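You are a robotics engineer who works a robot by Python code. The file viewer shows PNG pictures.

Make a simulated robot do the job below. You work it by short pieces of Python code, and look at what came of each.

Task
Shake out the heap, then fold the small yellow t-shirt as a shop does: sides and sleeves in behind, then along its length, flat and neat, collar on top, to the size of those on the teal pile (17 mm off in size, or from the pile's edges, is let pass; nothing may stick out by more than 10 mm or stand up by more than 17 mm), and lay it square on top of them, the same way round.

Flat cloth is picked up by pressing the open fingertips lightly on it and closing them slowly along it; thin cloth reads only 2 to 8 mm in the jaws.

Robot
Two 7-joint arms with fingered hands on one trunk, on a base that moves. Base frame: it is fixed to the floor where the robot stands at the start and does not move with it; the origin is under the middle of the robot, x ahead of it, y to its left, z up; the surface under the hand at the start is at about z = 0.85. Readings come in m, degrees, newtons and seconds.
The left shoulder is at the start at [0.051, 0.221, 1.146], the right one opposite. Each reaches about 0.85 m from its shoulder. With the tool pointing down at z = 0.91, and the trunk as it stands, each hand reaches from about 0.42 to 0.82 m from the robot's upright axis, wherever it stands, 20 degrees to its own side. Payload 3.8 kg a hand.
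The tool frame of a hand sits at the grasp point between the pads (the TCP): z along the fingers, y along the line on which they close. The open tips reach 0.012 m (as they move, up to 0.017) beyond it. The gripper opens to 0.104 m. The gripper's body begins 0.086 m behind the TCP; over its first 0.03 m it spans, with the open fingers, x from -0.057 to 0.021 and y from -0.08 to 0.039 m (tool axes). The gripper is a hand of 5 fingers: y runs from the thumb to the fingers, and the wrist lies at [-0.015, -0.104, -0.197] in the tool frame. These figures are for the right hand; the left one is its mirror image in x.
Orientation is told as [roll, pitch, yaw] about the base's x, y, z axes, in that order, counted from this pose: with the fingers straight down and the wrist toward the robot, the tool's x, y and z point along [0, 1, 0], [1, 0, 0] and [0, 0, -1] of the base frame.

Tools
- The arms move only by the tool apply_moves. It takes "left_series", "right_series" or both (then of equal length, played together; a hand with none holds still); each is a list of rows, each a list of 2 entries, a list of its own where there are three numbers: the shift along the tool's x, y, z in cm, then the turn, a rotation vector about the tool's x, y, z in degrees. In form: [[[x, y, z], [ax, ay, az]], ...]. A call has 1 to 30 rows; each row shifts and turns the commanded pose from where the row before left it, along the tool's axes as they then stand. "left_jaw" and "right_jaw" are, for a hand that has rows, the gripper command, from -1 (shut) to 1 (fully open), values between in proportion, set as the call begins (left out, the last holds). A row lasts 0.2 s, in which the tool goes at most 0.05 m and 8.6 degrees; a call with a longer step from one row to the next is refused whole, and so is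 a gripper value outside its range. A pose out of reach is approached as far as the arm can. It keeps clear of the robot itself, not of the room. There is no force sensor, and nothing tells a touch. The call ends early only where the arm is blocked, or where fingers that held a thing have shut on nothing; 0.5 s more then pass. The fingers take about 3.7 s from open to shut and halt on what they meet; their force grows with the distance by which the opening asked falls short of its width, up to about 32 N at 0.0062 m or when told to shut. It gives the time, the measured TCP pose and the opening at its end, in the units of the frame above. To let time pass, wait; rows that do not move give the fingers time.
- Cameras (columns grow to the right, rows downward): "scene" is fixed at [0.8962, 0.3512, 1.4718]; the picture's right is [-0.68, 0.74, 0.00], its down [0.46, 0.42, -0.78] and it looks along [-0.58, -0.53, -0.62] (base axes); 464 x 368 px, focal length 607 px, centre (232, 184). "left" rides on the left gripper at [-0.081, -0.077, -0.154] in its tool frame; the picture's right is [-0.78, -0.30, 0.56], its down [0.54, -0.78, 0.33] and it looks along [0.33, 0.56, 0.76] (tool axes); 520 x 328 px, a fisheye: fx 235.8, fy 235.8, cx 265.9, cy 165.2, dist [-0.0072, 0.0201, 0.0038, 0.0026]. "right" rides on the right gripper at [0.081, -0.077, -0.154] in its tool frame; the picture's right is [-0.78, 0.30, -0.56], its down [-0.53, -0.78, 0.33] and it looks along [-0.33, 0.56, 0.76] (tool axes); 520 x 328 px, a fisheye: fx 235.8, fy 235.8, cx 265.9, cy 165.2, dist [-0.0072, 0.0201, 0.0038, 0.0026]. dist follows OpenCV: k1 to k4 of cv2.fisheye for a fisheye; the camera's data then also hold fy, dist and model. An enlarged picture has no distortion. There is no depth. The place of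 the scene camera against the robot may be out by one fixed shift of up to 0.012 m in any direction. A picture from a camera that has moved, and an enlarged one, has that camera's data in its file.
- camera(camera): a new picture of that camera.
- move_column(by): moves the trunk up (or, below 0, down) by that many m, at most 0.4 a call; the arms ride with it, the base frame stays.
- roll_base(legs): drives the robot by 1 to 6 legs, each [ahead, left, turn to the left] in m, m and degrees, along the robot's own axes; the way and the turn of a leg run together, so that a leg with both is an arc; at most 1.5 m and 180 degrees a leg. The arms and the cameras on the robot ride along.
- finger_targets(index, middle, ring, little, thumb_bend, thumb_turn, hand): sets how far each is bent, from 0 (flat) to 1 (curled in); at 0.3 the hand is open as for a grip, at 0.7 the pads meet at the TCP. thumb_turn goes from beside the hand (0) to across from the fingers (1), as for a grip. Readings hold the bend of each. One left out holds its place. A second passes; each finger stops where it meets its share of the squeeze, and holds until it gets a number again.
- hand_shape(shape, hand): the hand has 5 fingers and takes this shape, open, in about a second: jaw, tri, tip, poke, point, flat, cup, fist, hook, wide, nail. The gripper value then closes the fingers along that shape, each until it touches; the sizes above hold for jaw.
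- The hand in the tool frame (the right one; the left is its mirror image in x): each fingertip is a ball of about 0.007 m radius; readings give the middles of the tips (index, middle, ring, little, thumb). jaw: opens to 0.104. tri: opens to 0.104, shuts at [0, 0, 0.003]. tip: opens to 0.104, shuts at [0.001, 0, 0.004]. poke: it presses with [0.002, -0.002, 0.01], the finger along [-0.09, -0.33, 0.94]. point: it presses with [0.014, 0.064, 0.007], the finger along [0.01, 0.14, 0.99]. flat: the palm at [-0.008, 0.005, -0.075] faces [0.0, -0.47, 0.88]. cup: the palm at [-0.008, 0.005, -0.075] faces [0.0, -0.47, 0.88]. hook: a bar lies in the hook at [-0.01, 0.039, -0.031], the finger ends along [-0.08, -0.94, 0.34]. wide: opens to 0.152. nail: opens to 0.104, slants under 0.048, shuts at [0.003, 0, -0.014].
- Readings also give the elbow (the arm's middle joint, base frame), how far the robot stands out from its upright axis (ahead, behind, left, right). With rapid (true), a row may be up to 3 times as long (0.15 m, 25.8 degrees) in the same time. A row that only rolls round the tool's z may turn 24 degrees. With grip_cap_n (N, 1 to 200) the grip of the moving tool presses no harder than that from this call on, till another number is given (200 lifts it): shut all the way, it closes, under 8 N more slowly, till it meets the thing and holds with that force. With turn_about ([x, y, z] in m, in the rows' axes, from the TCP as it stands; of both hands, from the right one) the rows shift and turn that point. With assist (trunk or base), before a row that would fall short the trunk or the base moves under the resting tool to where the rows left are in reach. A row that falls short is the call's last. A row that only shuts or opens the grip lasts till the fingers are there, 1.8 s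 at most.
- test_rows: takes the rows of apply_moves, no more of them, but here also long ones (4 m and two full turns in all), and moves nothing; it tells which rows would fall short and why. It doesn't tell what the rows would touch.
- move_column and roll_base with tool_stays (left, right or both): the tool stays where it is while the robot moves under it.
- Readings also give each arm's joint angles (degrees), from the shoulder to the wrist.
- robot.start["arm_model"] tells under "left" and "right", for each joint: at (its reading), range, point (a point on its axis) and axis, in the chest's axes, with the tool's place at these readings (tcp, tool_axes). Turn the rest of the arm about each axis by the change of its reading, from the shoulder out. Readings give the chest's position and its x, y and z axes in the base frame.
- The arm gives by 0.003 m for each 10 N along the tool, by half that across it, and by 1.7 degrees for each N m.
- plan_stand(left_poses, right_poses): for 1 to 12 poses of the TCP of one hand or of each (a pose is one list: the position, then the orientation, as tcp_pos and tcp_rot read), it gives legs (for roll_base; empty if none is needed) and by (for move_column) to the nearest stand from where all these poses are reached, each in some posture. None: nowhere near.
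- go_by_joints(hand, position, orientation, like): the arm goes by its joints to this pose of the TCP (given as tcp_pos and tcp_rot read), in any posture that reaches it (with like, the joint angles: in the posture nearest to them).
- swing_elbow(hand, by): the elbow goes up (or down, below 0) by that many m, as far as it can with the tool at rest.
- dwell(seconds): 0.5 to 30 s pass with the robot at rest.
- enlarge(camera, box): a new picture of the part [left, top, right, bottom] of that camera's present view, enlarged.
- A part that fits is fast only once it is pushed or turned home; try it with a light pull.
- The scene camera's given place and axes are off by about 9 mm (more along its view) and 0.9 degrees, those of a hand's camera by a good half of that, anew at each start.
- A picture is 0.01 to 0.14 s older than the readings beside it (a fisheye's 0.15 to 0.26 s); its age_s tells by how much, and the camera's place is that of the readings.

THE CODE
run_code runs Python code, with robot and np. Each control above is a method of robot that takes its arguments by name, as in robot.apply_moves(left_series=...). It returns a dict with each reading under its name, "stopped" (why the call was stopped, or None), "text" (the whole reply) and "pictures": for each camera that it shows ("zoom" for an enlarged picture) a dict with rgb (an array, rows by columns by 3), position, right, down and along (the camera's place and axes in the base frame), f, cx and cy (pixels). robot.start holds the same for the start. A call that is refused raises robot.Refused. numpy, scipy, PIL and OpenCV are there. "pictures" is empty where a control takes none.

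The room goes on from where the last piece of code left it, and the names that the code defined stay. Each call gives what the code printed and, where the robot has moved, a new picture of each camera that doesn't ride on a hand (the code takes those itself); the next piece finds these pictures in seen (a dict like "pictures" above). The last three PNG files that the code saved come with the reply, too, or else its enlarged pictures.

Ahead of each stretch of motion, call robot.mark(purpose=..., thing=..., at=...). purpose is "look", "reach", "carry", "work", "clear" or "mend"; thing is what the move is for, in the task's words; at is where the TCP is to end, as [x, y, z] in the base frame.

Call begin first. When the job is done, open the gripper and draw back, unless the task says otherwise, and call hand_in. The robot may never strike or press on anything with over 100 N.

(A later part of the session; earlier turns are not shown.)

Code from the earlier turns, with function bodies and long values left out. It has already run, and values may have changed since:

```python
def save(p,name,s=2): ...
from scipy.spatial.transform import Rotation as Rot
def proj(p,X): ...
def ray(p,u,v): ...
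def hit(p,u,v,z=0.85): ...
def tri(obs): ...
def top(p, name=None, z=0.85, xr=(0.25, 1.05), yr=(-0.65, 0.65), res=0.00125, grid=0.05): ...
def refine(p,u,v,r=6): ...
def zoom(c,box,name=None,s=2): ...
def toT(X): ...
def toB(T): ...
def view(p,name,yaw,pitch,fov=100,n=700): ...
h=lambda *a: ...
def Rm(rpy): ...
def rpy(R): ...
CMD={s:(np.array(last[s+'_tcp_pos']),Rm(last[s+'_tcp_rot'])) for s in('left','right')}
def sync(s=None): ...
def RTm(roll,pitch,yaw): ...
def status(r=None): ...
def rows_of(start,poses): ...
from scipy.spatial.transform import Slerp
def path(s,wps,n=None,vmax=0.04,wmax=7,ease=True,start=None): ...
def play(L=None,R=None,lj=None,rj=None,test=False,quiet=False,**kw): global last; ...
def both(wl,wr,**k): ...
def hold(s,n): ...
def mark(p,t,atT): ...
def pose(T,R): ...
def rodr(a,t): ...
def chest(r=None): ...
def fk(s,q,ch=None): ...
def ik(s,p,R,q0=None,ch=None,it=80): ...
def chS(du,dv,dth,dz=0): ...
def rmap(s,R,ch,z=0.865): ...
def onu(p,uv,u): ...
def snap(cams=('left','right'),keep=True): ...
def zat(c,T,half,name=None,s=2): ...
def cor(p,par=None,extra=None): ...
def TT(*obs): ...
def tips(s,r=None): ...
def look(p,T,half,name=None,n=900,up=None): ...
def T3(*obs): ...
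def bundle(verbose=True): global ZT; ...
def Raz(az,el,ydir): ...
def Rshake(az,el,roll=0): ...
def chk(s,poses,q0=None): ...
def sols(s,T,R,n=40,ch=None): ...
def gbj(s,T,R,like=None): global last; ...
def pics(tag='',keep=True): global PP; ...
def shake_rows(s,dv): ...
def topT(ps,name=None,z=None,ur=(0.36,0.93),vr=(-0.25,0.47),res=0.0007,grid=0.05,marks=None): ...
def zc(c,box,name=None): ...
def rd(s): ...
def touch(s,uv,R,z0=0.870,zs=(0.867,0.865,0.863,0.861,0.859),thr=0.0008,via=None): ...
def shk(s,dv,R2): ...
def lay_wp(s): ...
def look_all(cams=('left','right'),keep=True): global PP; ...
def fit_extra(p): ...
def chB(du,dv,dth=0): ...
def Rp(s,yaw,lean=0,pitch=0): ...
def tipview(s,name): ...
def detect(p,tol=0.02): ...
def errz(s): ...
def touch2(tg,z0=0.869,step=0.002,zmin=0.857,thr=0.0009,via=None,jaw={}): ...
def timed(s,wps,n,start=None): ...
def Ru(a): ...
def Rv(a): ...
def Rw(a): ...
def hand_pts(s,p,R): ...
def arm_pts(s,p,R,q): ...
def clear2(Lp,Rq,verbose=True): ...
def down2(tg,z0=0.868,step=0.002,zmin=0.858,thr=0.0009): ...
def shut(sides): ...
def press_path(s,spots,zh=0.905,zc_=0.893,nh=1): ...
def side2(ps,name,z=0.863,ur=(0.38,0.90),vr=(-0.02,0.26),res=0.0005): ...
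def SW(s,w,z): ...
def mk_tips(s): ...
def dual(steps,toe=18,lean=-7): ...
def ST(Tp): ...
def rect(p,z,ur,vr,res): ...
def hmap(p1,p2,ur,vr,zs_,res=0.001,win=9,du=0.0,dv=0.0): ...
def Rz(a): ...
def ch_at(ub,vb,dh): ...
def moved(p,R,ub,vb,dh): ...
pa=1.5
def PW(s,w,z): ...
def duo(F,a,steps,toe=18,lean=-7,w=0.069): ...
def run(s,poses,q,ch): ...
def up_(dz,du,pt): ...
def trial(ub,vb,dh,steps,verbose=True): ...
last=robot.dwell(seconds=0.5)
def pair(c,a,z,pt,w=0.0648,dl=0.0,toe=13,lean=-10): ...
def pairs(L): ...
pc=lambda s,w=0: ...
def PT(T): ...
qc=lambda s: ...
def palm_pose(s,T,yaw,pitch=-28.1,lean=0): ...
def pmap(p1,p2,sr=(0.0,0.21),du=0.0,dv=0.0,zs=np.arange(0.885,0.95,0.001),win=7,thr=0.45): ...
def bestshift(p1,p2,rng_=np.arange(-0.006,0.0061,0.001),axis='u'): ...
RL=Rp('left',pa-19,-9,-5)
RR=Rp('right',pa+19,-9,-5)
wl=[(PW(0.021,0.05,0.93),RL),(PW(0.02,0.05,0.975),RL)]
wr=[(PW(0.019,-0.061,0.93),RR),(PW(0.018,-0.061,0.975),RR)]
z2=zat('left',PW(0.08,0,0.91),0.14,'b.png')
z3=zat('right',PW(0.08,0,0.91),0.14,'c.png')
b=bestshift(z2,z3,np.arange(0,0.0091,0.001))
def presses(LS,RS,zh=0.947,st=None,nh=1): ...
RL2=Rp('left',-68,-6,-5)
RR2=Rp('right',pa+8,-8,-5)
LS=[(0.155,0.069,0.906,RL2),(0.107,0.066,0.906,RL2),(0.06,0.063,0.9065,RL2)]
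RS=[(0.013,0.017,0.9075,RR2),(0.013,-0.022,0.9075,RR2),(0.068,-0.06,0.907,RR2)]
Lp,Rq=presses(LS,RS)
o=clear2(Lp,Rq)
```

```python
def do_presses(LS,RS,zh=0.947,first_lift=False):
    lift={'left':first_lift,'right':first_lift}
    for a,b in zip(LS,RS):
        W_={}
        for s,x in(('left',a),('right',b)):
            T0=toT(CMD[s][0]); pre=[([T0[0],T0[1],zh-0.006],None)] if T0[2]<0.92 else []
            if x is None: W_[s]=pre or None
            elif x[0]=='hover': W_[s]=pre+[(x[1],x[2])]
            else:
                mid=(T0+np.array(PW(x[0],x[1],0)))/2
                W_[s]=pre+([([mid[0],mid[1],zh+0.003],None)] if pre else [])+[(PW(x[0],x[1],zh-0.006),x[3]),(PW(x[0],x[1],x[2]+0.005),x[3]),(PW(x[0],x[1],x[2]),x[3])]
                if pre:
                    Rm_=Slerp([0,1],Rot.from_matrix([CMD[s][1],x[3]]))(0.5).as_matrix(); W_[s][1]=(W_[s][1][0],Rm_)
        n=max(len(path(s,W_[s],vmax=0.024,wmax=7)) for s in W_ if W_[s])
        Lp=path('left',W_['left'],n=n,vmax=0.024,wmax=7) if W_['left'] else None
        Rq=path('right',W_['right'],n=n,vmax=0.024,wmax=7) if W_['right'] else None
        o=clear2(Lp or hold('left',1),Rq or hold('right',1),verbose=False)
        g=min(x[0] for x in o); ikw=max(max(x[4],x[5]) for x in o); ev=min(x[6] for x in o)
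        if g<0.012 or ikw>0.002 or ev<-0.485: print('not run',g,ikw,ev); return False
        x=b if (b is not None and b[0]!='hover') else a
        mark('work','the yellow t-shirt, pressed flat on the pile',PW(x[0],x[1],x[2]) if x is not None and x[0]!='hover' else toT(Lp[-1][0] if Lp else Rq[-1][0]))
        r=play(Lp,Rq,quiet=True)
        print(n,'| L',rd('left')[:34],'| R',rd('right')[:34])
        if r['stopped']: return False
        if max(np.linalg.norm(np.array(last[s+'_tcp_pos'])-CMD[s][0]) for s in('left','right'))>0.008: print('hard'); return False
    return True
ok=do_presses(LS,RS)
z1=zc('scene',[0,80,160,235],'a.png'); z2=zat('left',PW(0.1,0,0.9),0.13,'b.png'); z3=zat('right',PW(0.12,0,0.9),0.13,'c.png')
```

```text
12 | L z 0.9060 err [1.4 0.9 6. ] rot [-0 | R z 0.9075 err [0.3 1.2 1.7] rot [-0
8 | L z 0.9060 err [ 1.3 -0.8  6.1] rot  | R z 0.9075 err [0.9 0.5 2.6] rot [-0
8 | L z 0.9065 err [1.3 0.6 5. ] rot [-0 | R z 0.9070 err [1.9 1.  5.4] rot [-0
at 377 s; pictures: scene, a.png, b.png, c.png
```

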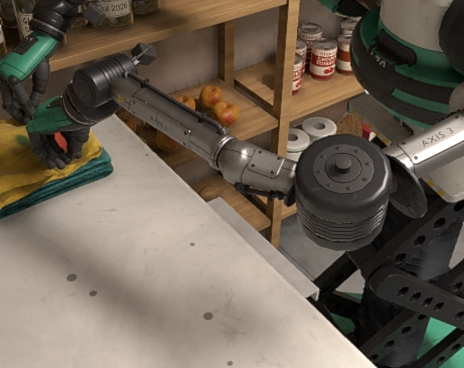

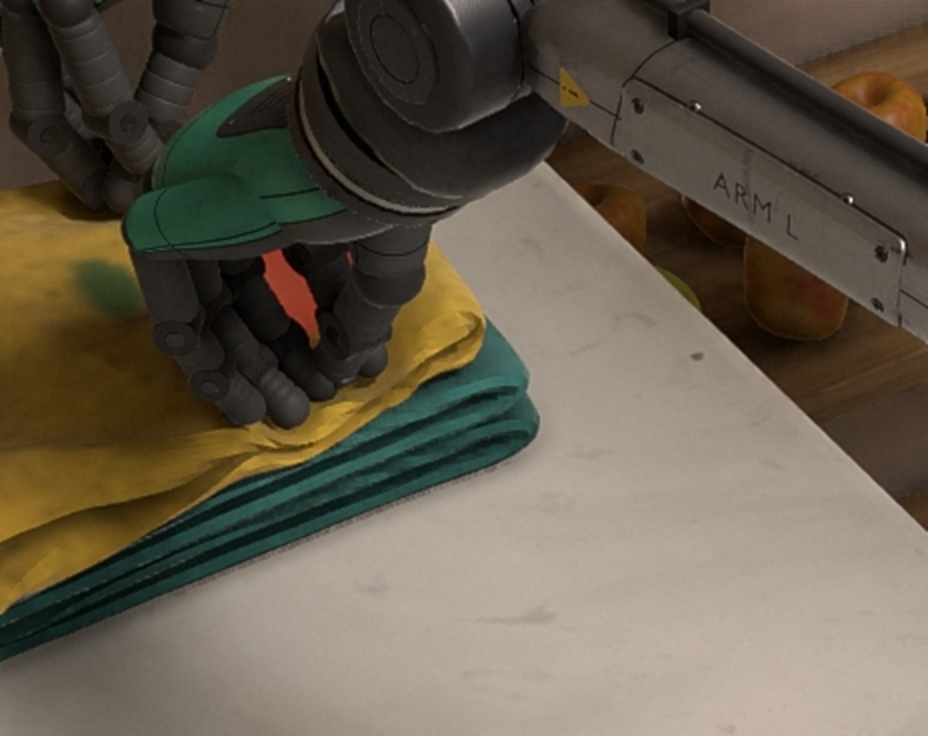

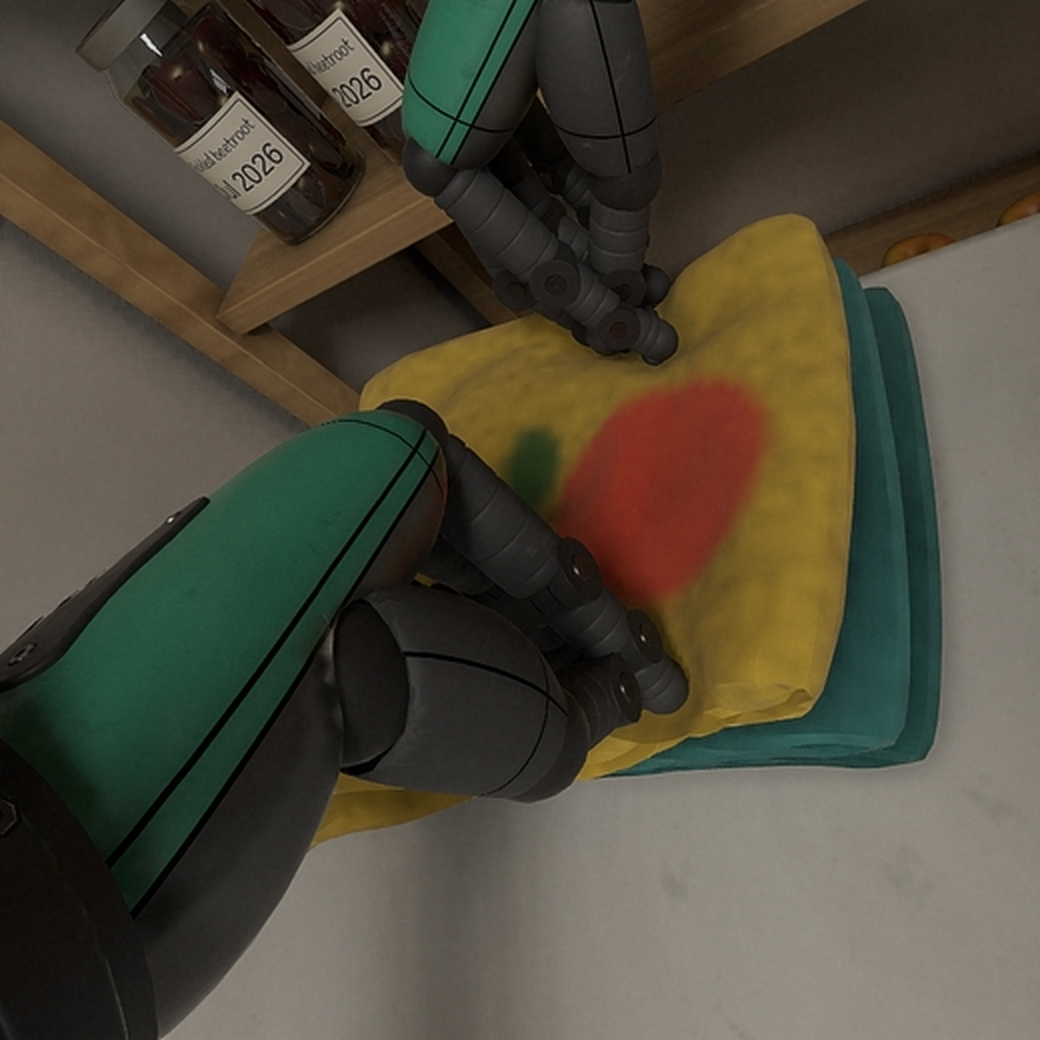

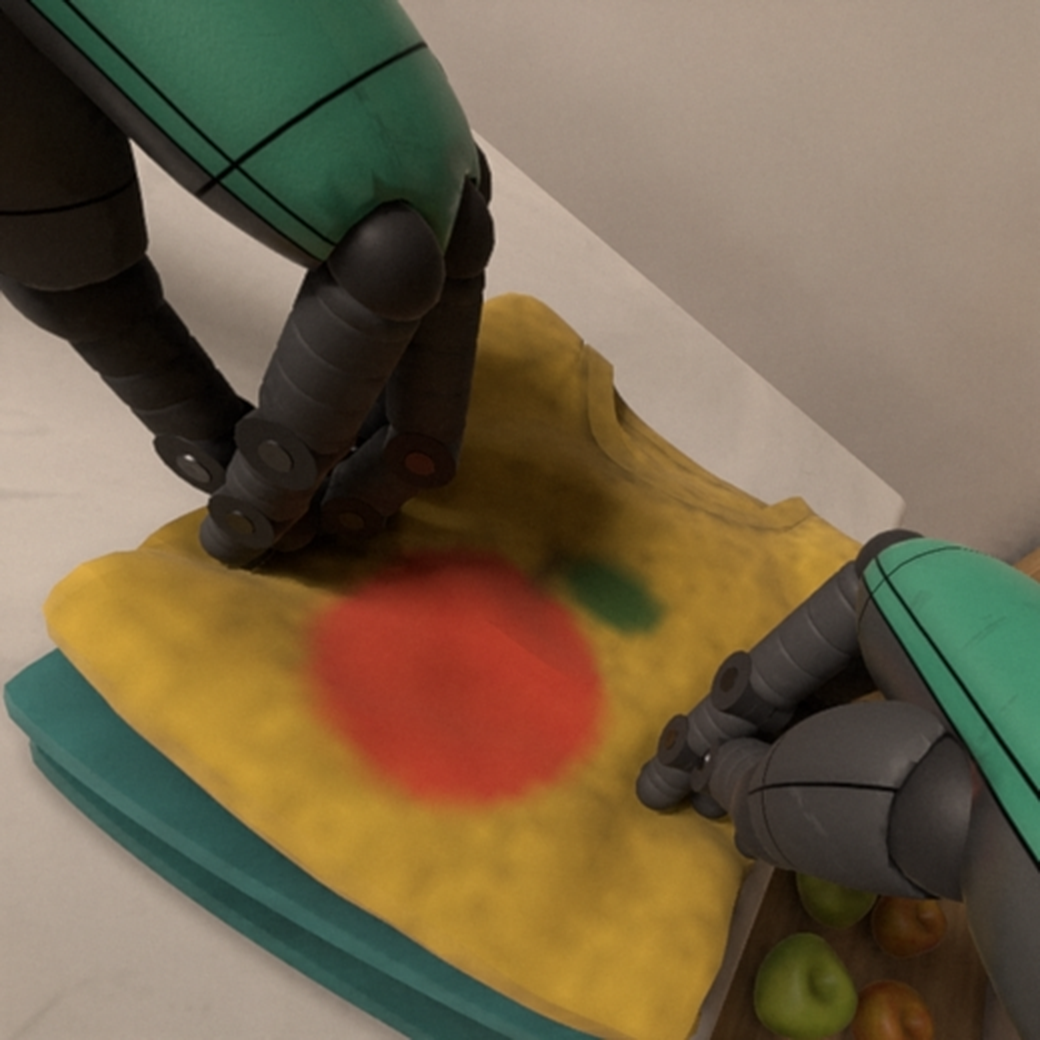

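```python
RLo=Rp('left',-52,-3,-8)
ok=do_presses([('hover',PW(0.17,0.17,0.99),RLo),None],[(0.122,-0.061,0.909,RR2),(0.176,-0.061,0.9085,RR2)])
if ok:
    RRo=Rp('right',pa+4,-3,4)
    Rq=path('right',[(PW(0.176,-0.061,0.94),RR2),(PW(0.16,-0.07,1.0),RRo),(PW(0.15,-0.075,1.04),RRo)],vmax=0.028)
    o=clear2(hold('left',1),Rq)
    mark('clear','the yellow t-shirt on the pile',PW(0.15,-0.075,1.04))
    play(None,Rq)
P=snap(('left','right','scene'),keep=False); PH11=P
z1=zc('scene',[0,80,160,235],'a.png'); z2=zat('left',PW(0.11,0,0.9),0.15,'b.png'); z3=zat('right',PW(0.11,0,0.9),0.15,'c.png')
```

```text
11 | L z 0.9900 err [ 0.6 -0.4  0.7] rot  | R z 0.9090 err [1.8 0.3 2.5] rot [-0
8 | L z 0.9900 err [0.6 0.  0.6] rot [-0 | R z 0.9085 err [1.8 0.7 3. ] rot [-0
min gap (np.float64(0.15), 2, 11, 0, np.float64(0.0), np.float64(0.0), np.float64(-0.41)) worst ik 0.0 0.0 r elbow min v -0.41 q [ 89.  24. -73.  80.  69. -57.  19.] [101.  43. -77.  61.  88. -71.  -0.]
left T [ 0.6503 -0.1301  0.9903] rotT [ -3.1  -8.1 -52.2] err [ 0.8 -0.6  0.3] w 0.0 q [88.9, 24.1, -73.0, 80.3, 69.0, -57.3, 18.5] elb [0.44 0.28 1.11]
right T [ 0.6364 -0.375   1.0406] rotT [3.1 4.  5.6] err [ 0.5 -0.1  0.6] w 0.0 q [100.9, 42.6, -76.5, 61.4, 87.6, -71.5, -0.2] elb [ 0.23 -0.4   1.16]
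t 384.1 stopped None
at 384 s; pictures: scene, a.png, b.png, c.png
```

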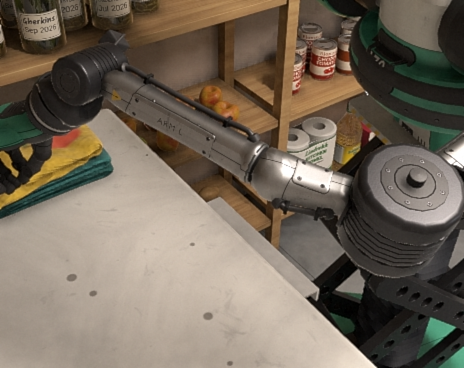

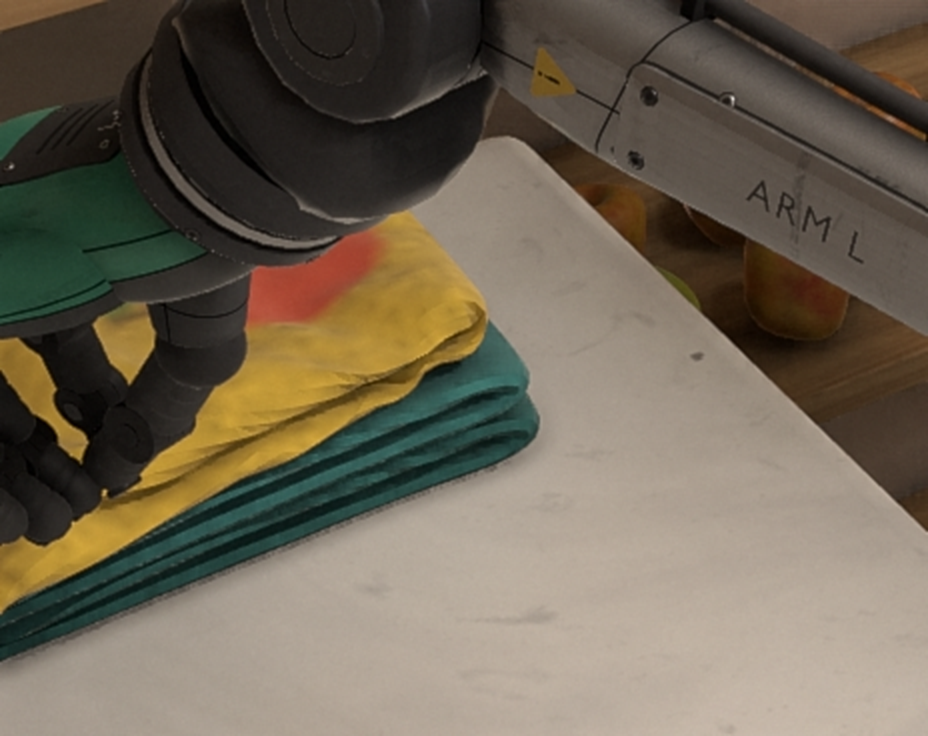

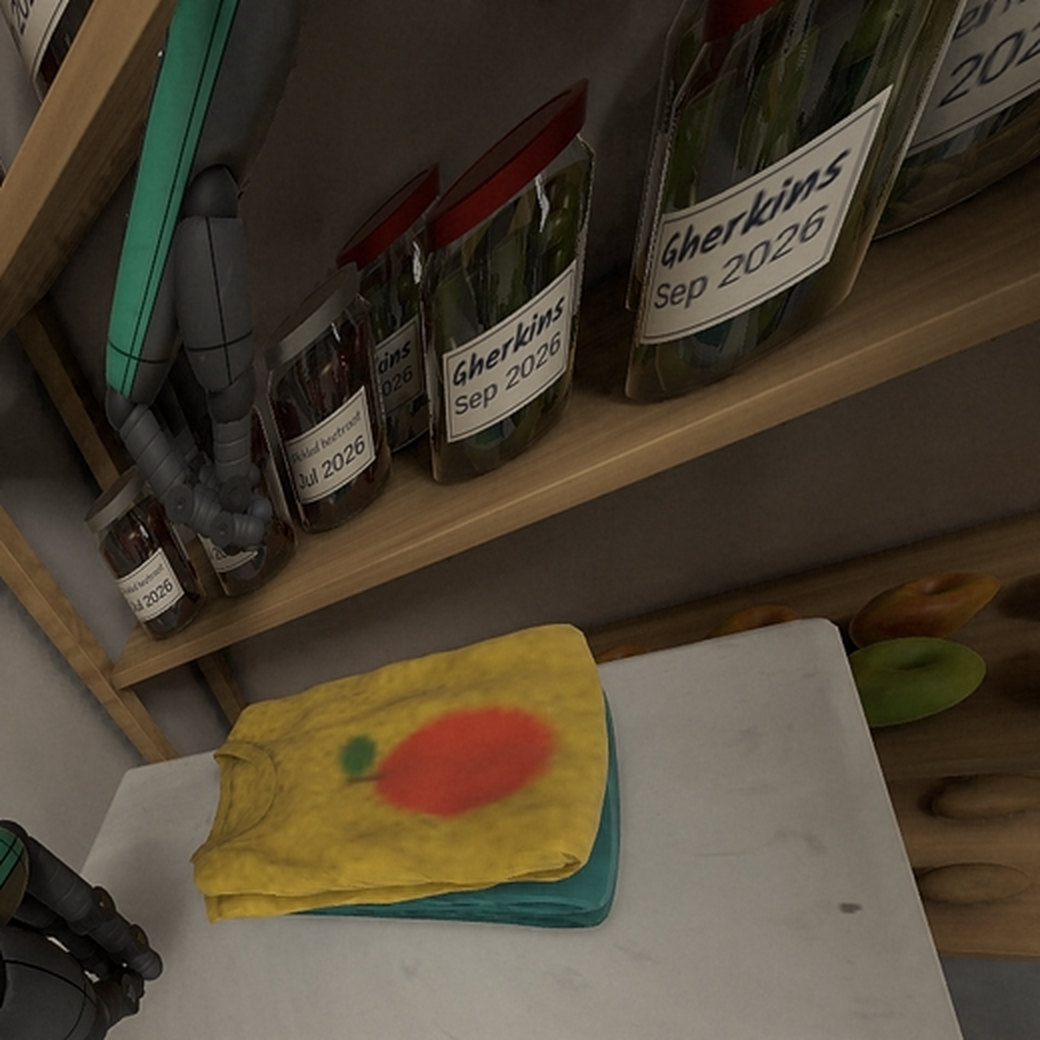

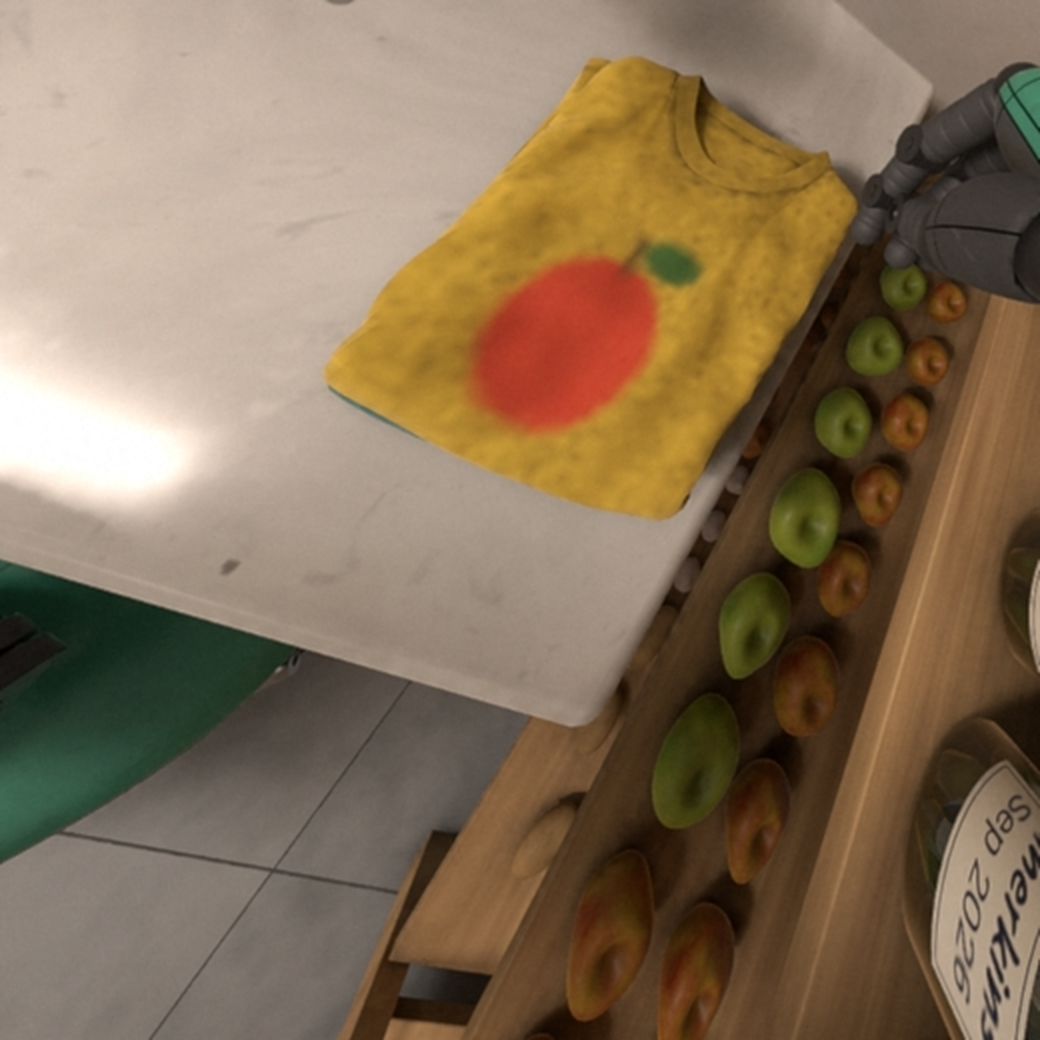

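```python
l,r_=PH11['left'],PH11['right']
def box_for(p,Ts,m=8):
    uv=np.array([proj(cor(p),toB(t)) for t in Ts]); H,Wd=p['rgb'].shape[:2]
    lo=uv.min(0)-m; hi=uv.max(0)+m
    return [int(max(0,lo[0])),int(max(0,lo[1])),int(min(Wd,hi[0])),int(min(H,hi[1]))]
cs=[PW(s,w,z) for s in(-0.005,0.225) for w in(-0.095,0.105) for z in(0.86,0.925)]
bl,br=box_for(l,cs),box_for(r_,cs); print(bl,br)
z2=zc('left',bl,'b.png'); z3=zc('right',br,'c.png')
b=bestshift(z2,z3,np.arange(-0.006,0.0091,0.001)); print(b); Hm,Q=pmap(z2,z3,du=b[1],thr=0.4)
side2([[z2],[z3]],'a.png',z=0.912,ur=(0.44,0.74),vr=(-0.42,-0.17),res=0.0004)
print(np.round(toT(z2['position']),3),np.round(toT(z3['position']),3))
```

```text
[268, 30, 489, 206] [6, 87, 262, 328]
(0.78, np.float64(0.004))
  s\w   75   60   45   30   15    0  -15  -30  -45  -60  -75
  210   43   33   13   12    .    .   -3   -3   25   25   25
  195   35   32    .   11    .   13   15   18   25   25   27
  180   32   33    .    .    .   25   26   28   27   26   27
  165   33   34   29   26   25   28   31   31   28   27   27
  150   35   34   30   28   27   32   33   33   32   31   29
  135   34   33   35   37   36   35   35   34   34   32   29
  120   34   34   37   36   30   30   33   32   32   30   28
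  105   37   36   33   30   29   29   29   30   31   30   29
   90    .   36   31   30   29   28   28   29   31   30   28
   75    .   34   31   30   29   28   28   30   31   28   28
   60    .   32   29   28   27   25   29   31   31   29   28
   45    .   34   31   31   29   26   29   30   30   30   30
   30    .   37   36   32   31   27   28   29   29   29   30
   15    .   32   30   30    .    .    .    .    .    .    .
    0    .   29   28   29    .   44    .    .    .    .    .
[ 0.532 -0.097  1.136] [ 0.563 -0.309  1.203]
at 384 s; pictures: b.png, c.png, a.png
```

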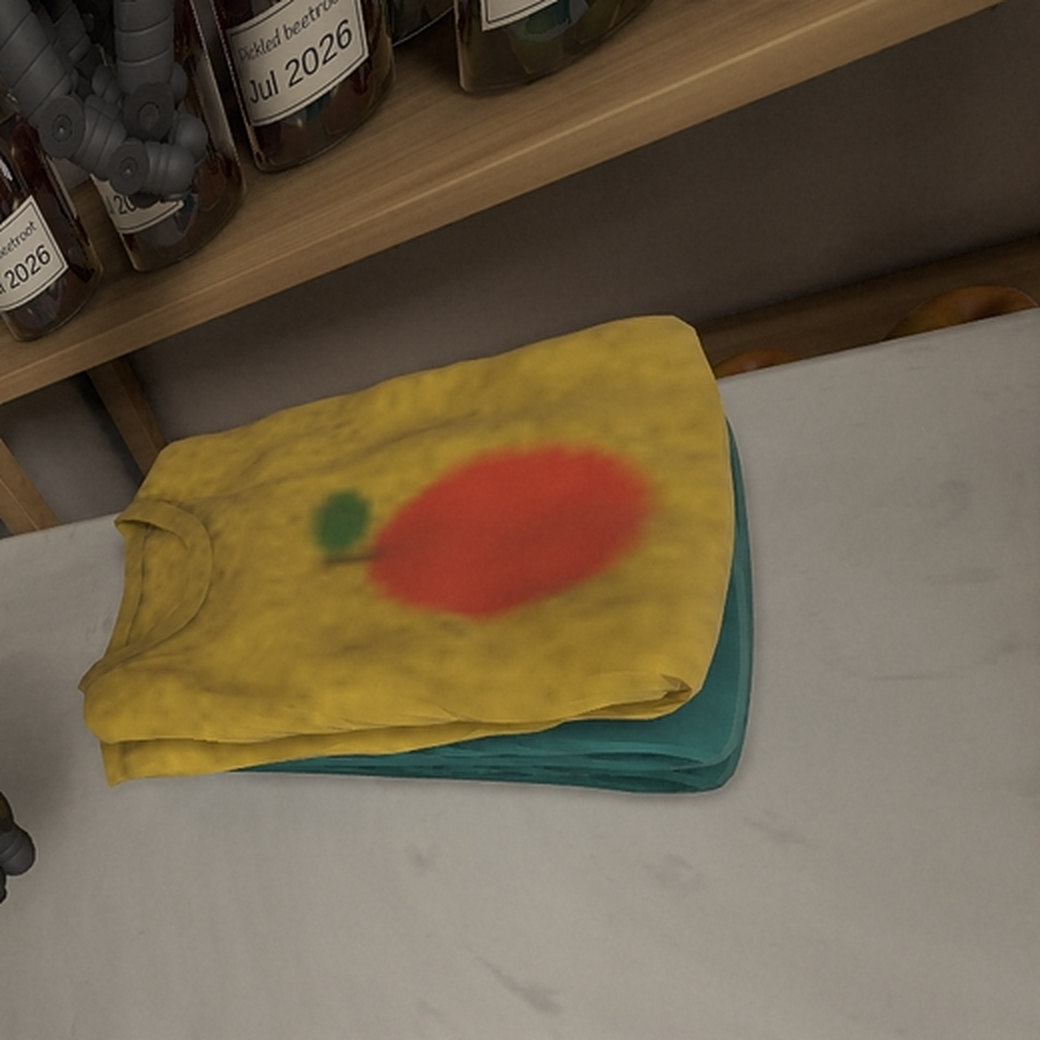

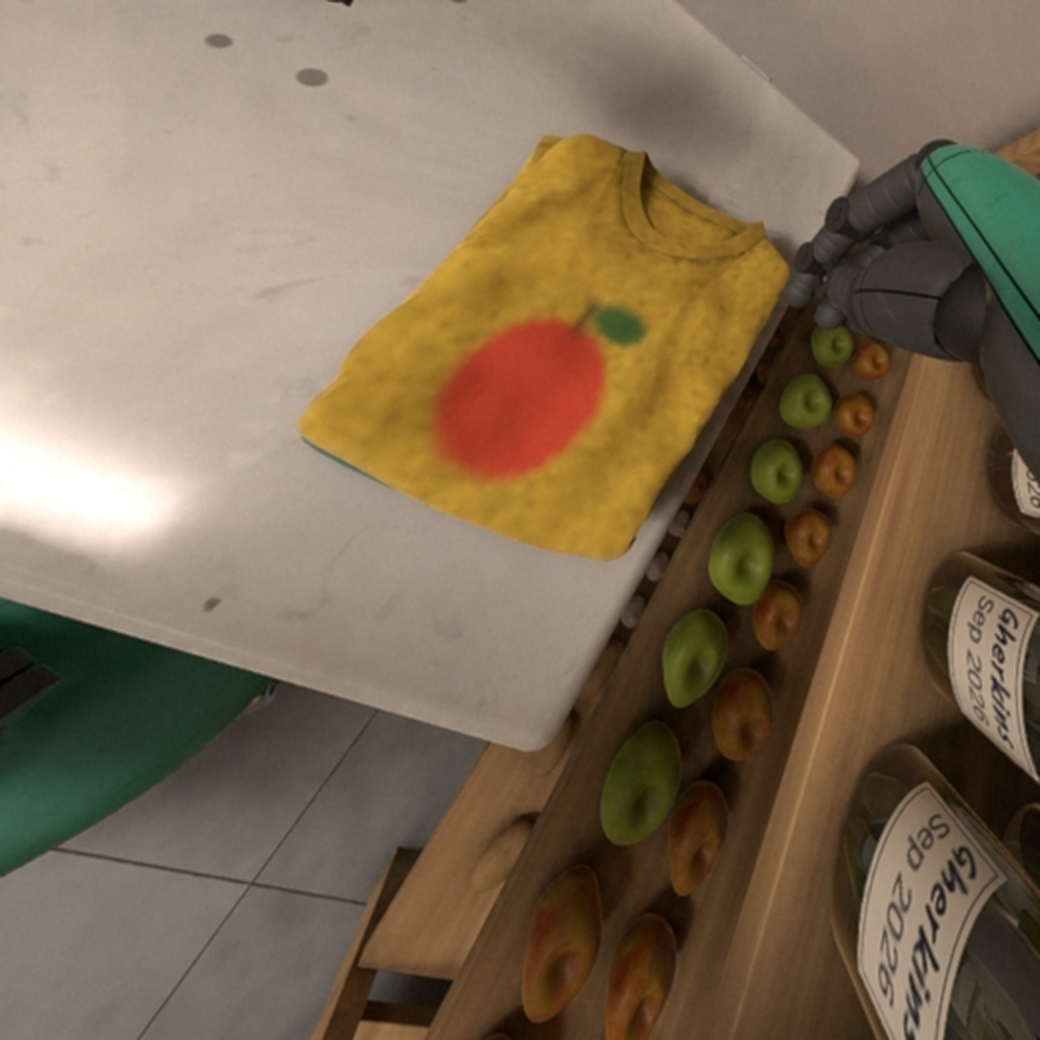

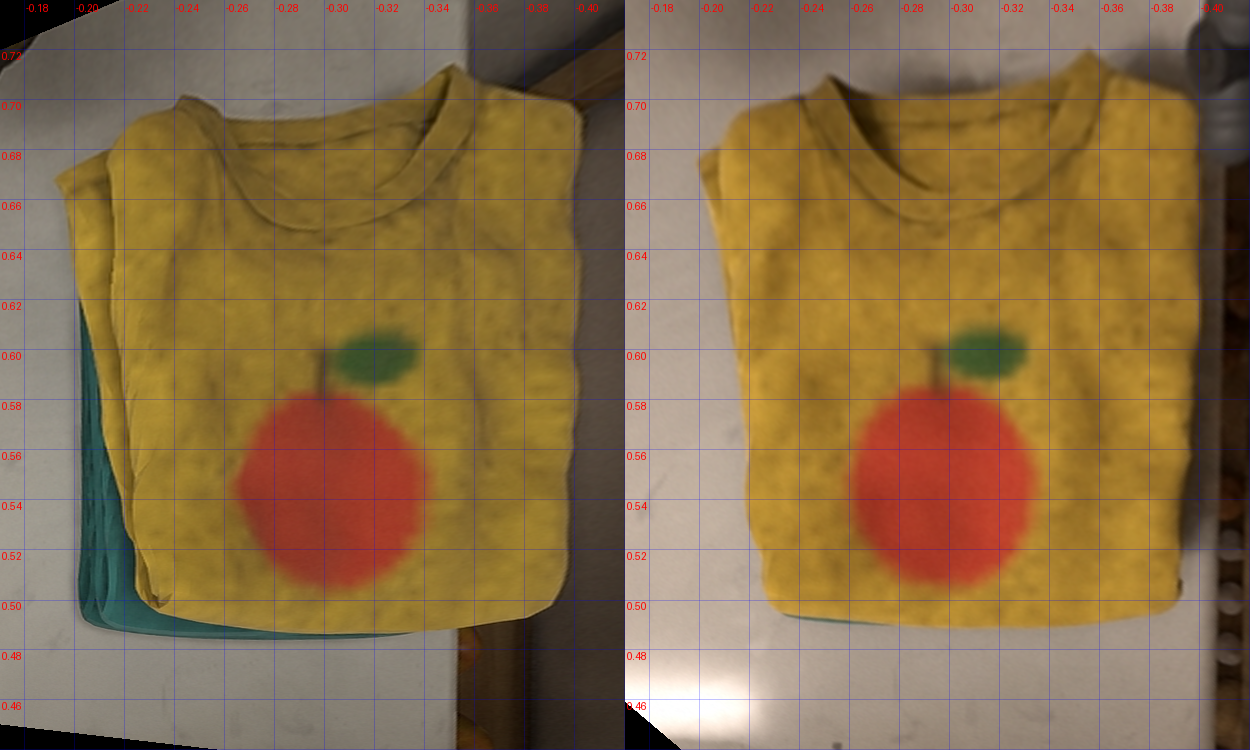

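```python
for nm,ob in(('hem corner',((z2,112,786),(z3,543,137))),('collar tip L',((z2,79,684),(z3,645,152))),('collar tip R',((z2,115,521),(z3,763,223))),('shoulder R',((z2,166,446),(z3,789,268))),('stem',((z2,328,560),(z3,596,305))),('near L corner',((z2,692,697),(z3,300,428))),('near R corner',((z2,685,320),(z3,622,557))),('table mark',((z2,0,0),(z3,0,0)))):
    X,e=TT(*ob); print(nm,PT(X),e)
zL=zat('left',PW(0.19,0.09,0.9),0.05,'a.png'); zR=zat('right',PW(0.19,0.09,0.9),0.05,'b.png'); zS=zc('scene',[0,165,60,225],'c.png')
for nm,p,pts,zz in(('top left edge (right cam)',z3,[(565,140),(553,150),(520,185),(480,222),(420,290),(365,335),(335,382),(302,420)],0.912),('right edge',z3,[(789,270),(770,315),(735,380),(700,435),(660,495),(635,540)],0.91),('hem edge',z3,[(543,137),(520,175),(495,207)],0.897),('teal left edge (left cam)',z2,[(735,762),(600,752),(470,752)],0.889),('hem edge (left cam)',z2,[(112,786),(230,770),(400,752),(560,725)],0.897)):
    print(nm,[PT(toT(hit(cor(p),*h(*q),zz)))[:2].tolist() for q in pts])
```

```text
hem corner [0.1947 0.1026 0.9021] [0.0018, 0.0018]
collar tip L [0.229  0.0472 0.9029] [0.0023, 0.0023]
collar tip R [ 0.2357 -0.0604  0.9057] [0.002, 0.002]
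shoulder R [ 0.2089 -0.0963  0.9168] [0.0026, 0.0026]
stem [0.1154 0.0051 0.9161] [0.0021, 0.0021]
near L corner [0.0149 0.0733 0.9129] [0.0002, 0.0002]
near R corner [ 0.0093 -0.0894  0.9061] [0.0014, 0.0014]
table mark [0.1001 0.0743 1.1188] [0.0082, 0.0082]
top left edge (right cam) [[0.1998, 0.0891], [0.189, 0.0895], [0.1577, 0.0871], [0.1271, 0.0867], [0.0828, 0.0817], [0.0553, 0.0837], [0.0343, 0.0775], [0.0177, 0.0754]]
right edge [[0.2132, -0.0987], [0.1722, -0.1017], [0.1191, -0.1002], [0.08, -0.0959], [0.0434, -0.0909], [0.0204, -0.0902]]
hem edge [[0.1985, 0.1054], [0.1672, 0.0969], [0.1414, 0.0925]]
teal left edge (left cam) [[0.0041, 0.0808], [0.0324, 0.0777], [0.0655, 0.0779]]
hem edge (left cam) [[0.1959, 0.1002], [0.1439, 0.0908], [0.085, 0.0822], [0.042, 0.0723]]
at 384 s; pictures: a.png, b.png, c.png
```

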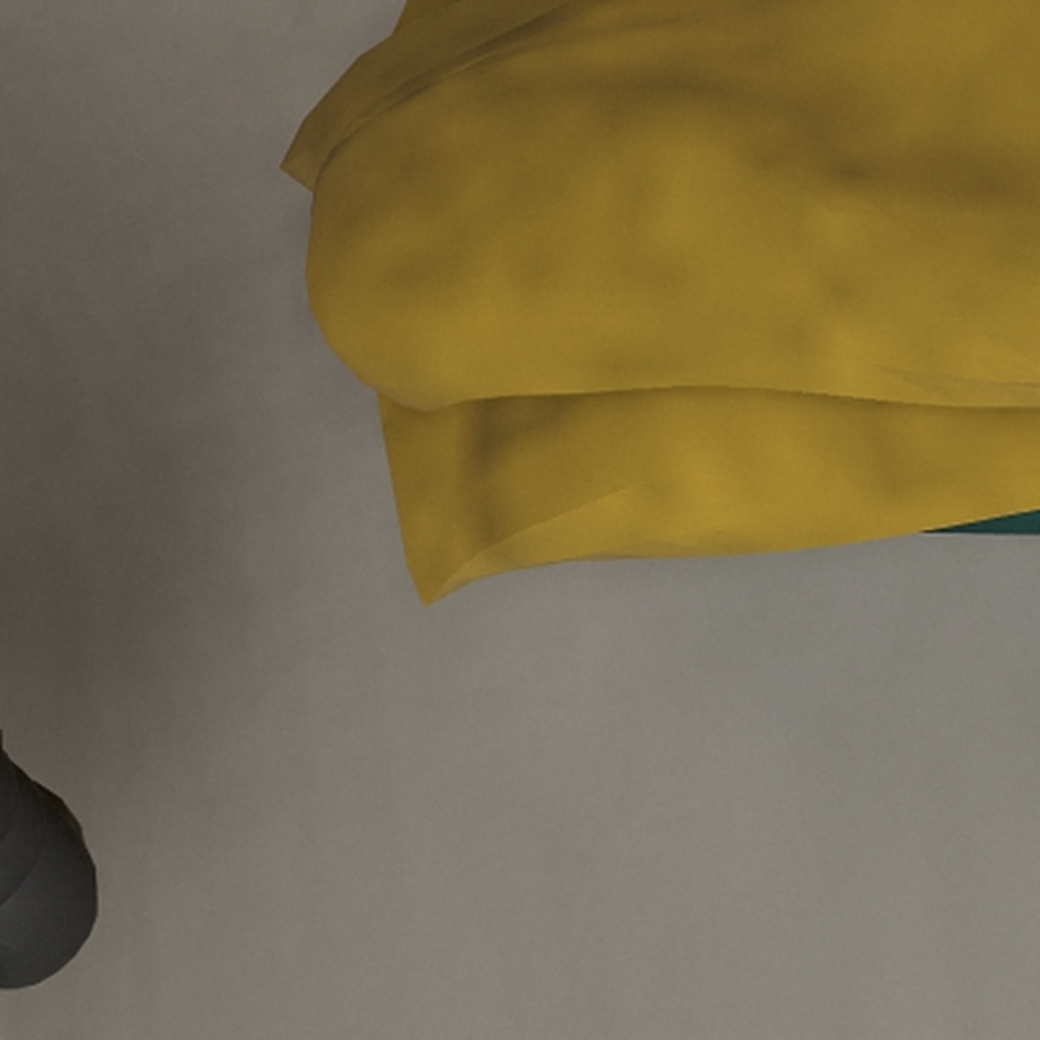

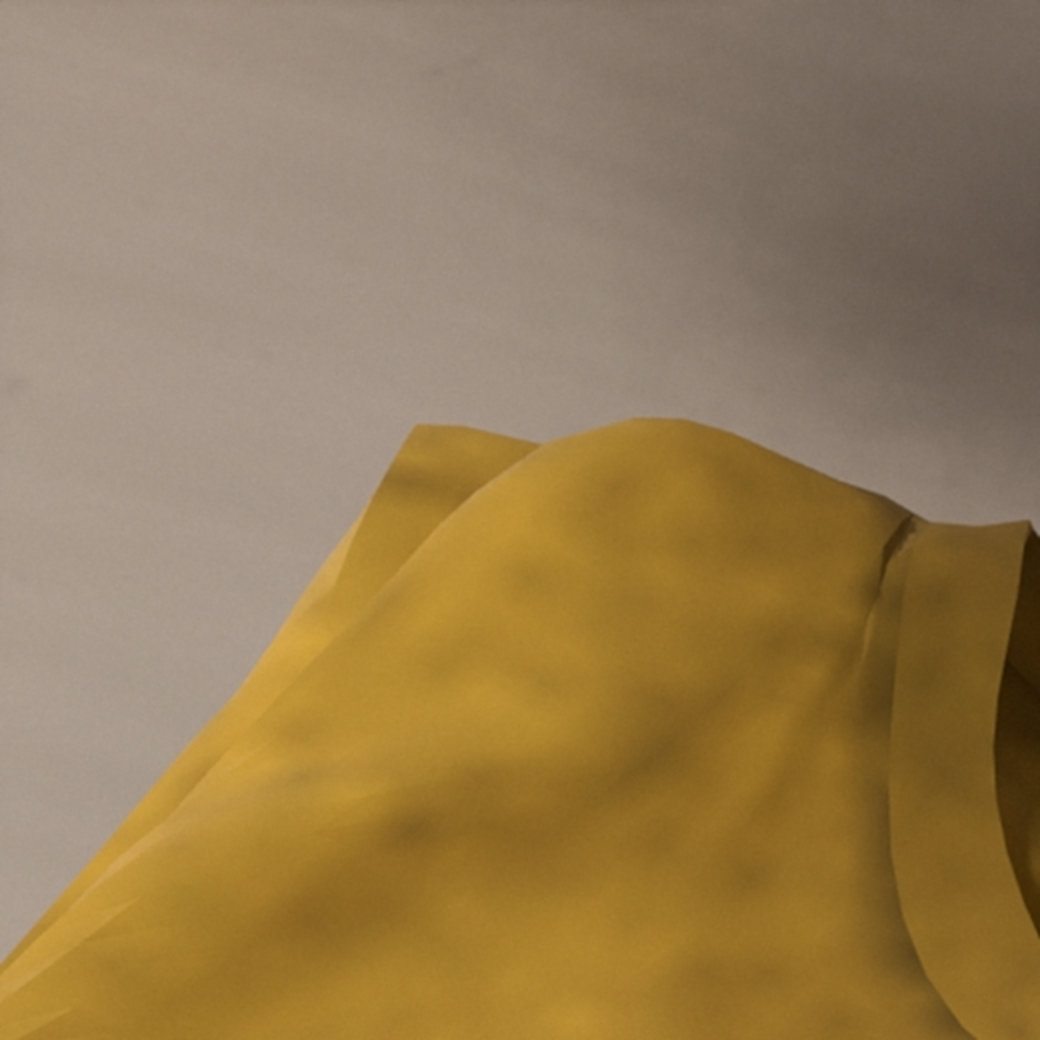

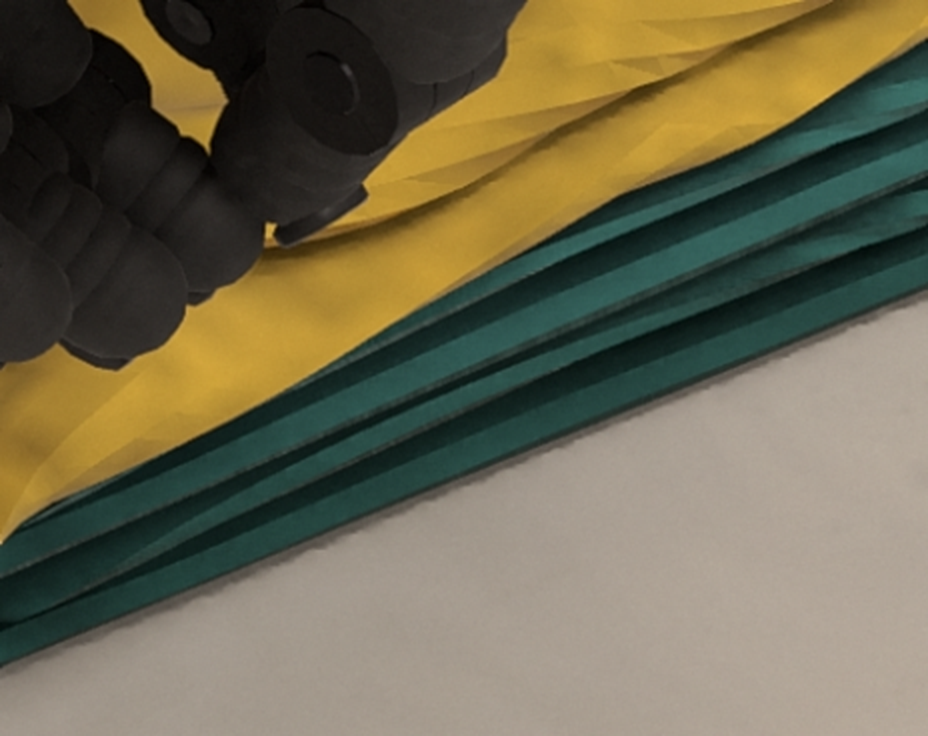

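```python
REF=(z2,z3)
wl=[(PW(0.075,0.085,0.975),Rp('left',-63,-5,-6)),(PW(0.042,0.055,0.945),RL2),(PW(0.042,0.055,0.922),RL2),(PW(0.042,0.055,0.9155),RL2)]
wr=[(PW(0.075,-0.06,0.99),Rp('right',pa+7,-7,-3)),(PW(0.05,-0.054,0.945),RR2),(PW(0.05,-0.054,0.922),RR2),(PW(0.05,-0.054,0.915),RR2)]
Lp,Rq=both(wl,wr,vmax=0.024)
Lp+=[(toB(PW(0.042-d*10/12,0.055,0.9155)),RL2) for d in(0.001,0.004,0.008,0.011,0.012)]
Rq+=[(toB(PW(0.05-d,-0.054,0.915)),RR2) for d in(0.001,0.004,0.008,0.011,0.012)]
print(len(Lp)); o=clear2(Lp,Rq)
if min(x[0] for x in o)>0.012:
    mark('work','the yellow t-shirt, drawn square with the teal pile',PW(0.038,-0.054,0.915))
    play(Lp,Rq)
    print(rd('left'),rd('right'))
    z1=zc('scene',[0,80,160,235],'a.png'); z2=zat('left',PW(0.1,0,0.9),0.13,'b.png'); z3=zat('right',PW(0.12,0,0.9),0.13,'c.png')
```

```text
17
min gap (np.float64(0.038), 3, 2, 12, np.float64(0.0), np.float64(0.0), np.float64(-0.46)) worst ik 0.0 0.0 r elbow min v -0.47 q [ 83.   9. -79.  79.  68. -54.  18.] [ 81.  73. -78. 101.  90. -44.   4.]
left T [ 0.5159 -0.249   0.916 ] rotT [ -5.8  -5.2 -67.9] err [ 1.3 -1.   0.5] w 0.0 q [82.8, 8.3, -78.1, 79.2, 66.9, -54.1, 17.8] elb [0.43 0.2  1.07]
right T [ 0.5244 -0.3573  0.9156] rotT [ 8.  -4.8  9.5] err [ 1.  -0.5  0.6] w 0.0 q [82.4, 72.9, -78.8, 100.5, 90.0, -44.7, 3.9] elb [ 0.09 -0.47  1.12]
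t 388.0 stopped None
z 0.9155 err [ 1.3 -1.   0.5] rot [-0.2  0.2 -0.1] tipsz [ 1.1  6.5 -0.5  0.4] tipsy [-3.8  6.1  0.   2.9] z 0.9150 err [ 1.  -0.5  0.6] rot [0.2 0.  0. ] tipsz [ 3.9 -0.6  1.  -3.5] tipsy [ 1.6 -6.2  0.  18.8]
at 389 s; pictures: scene, a.png, b.png, c.png
```

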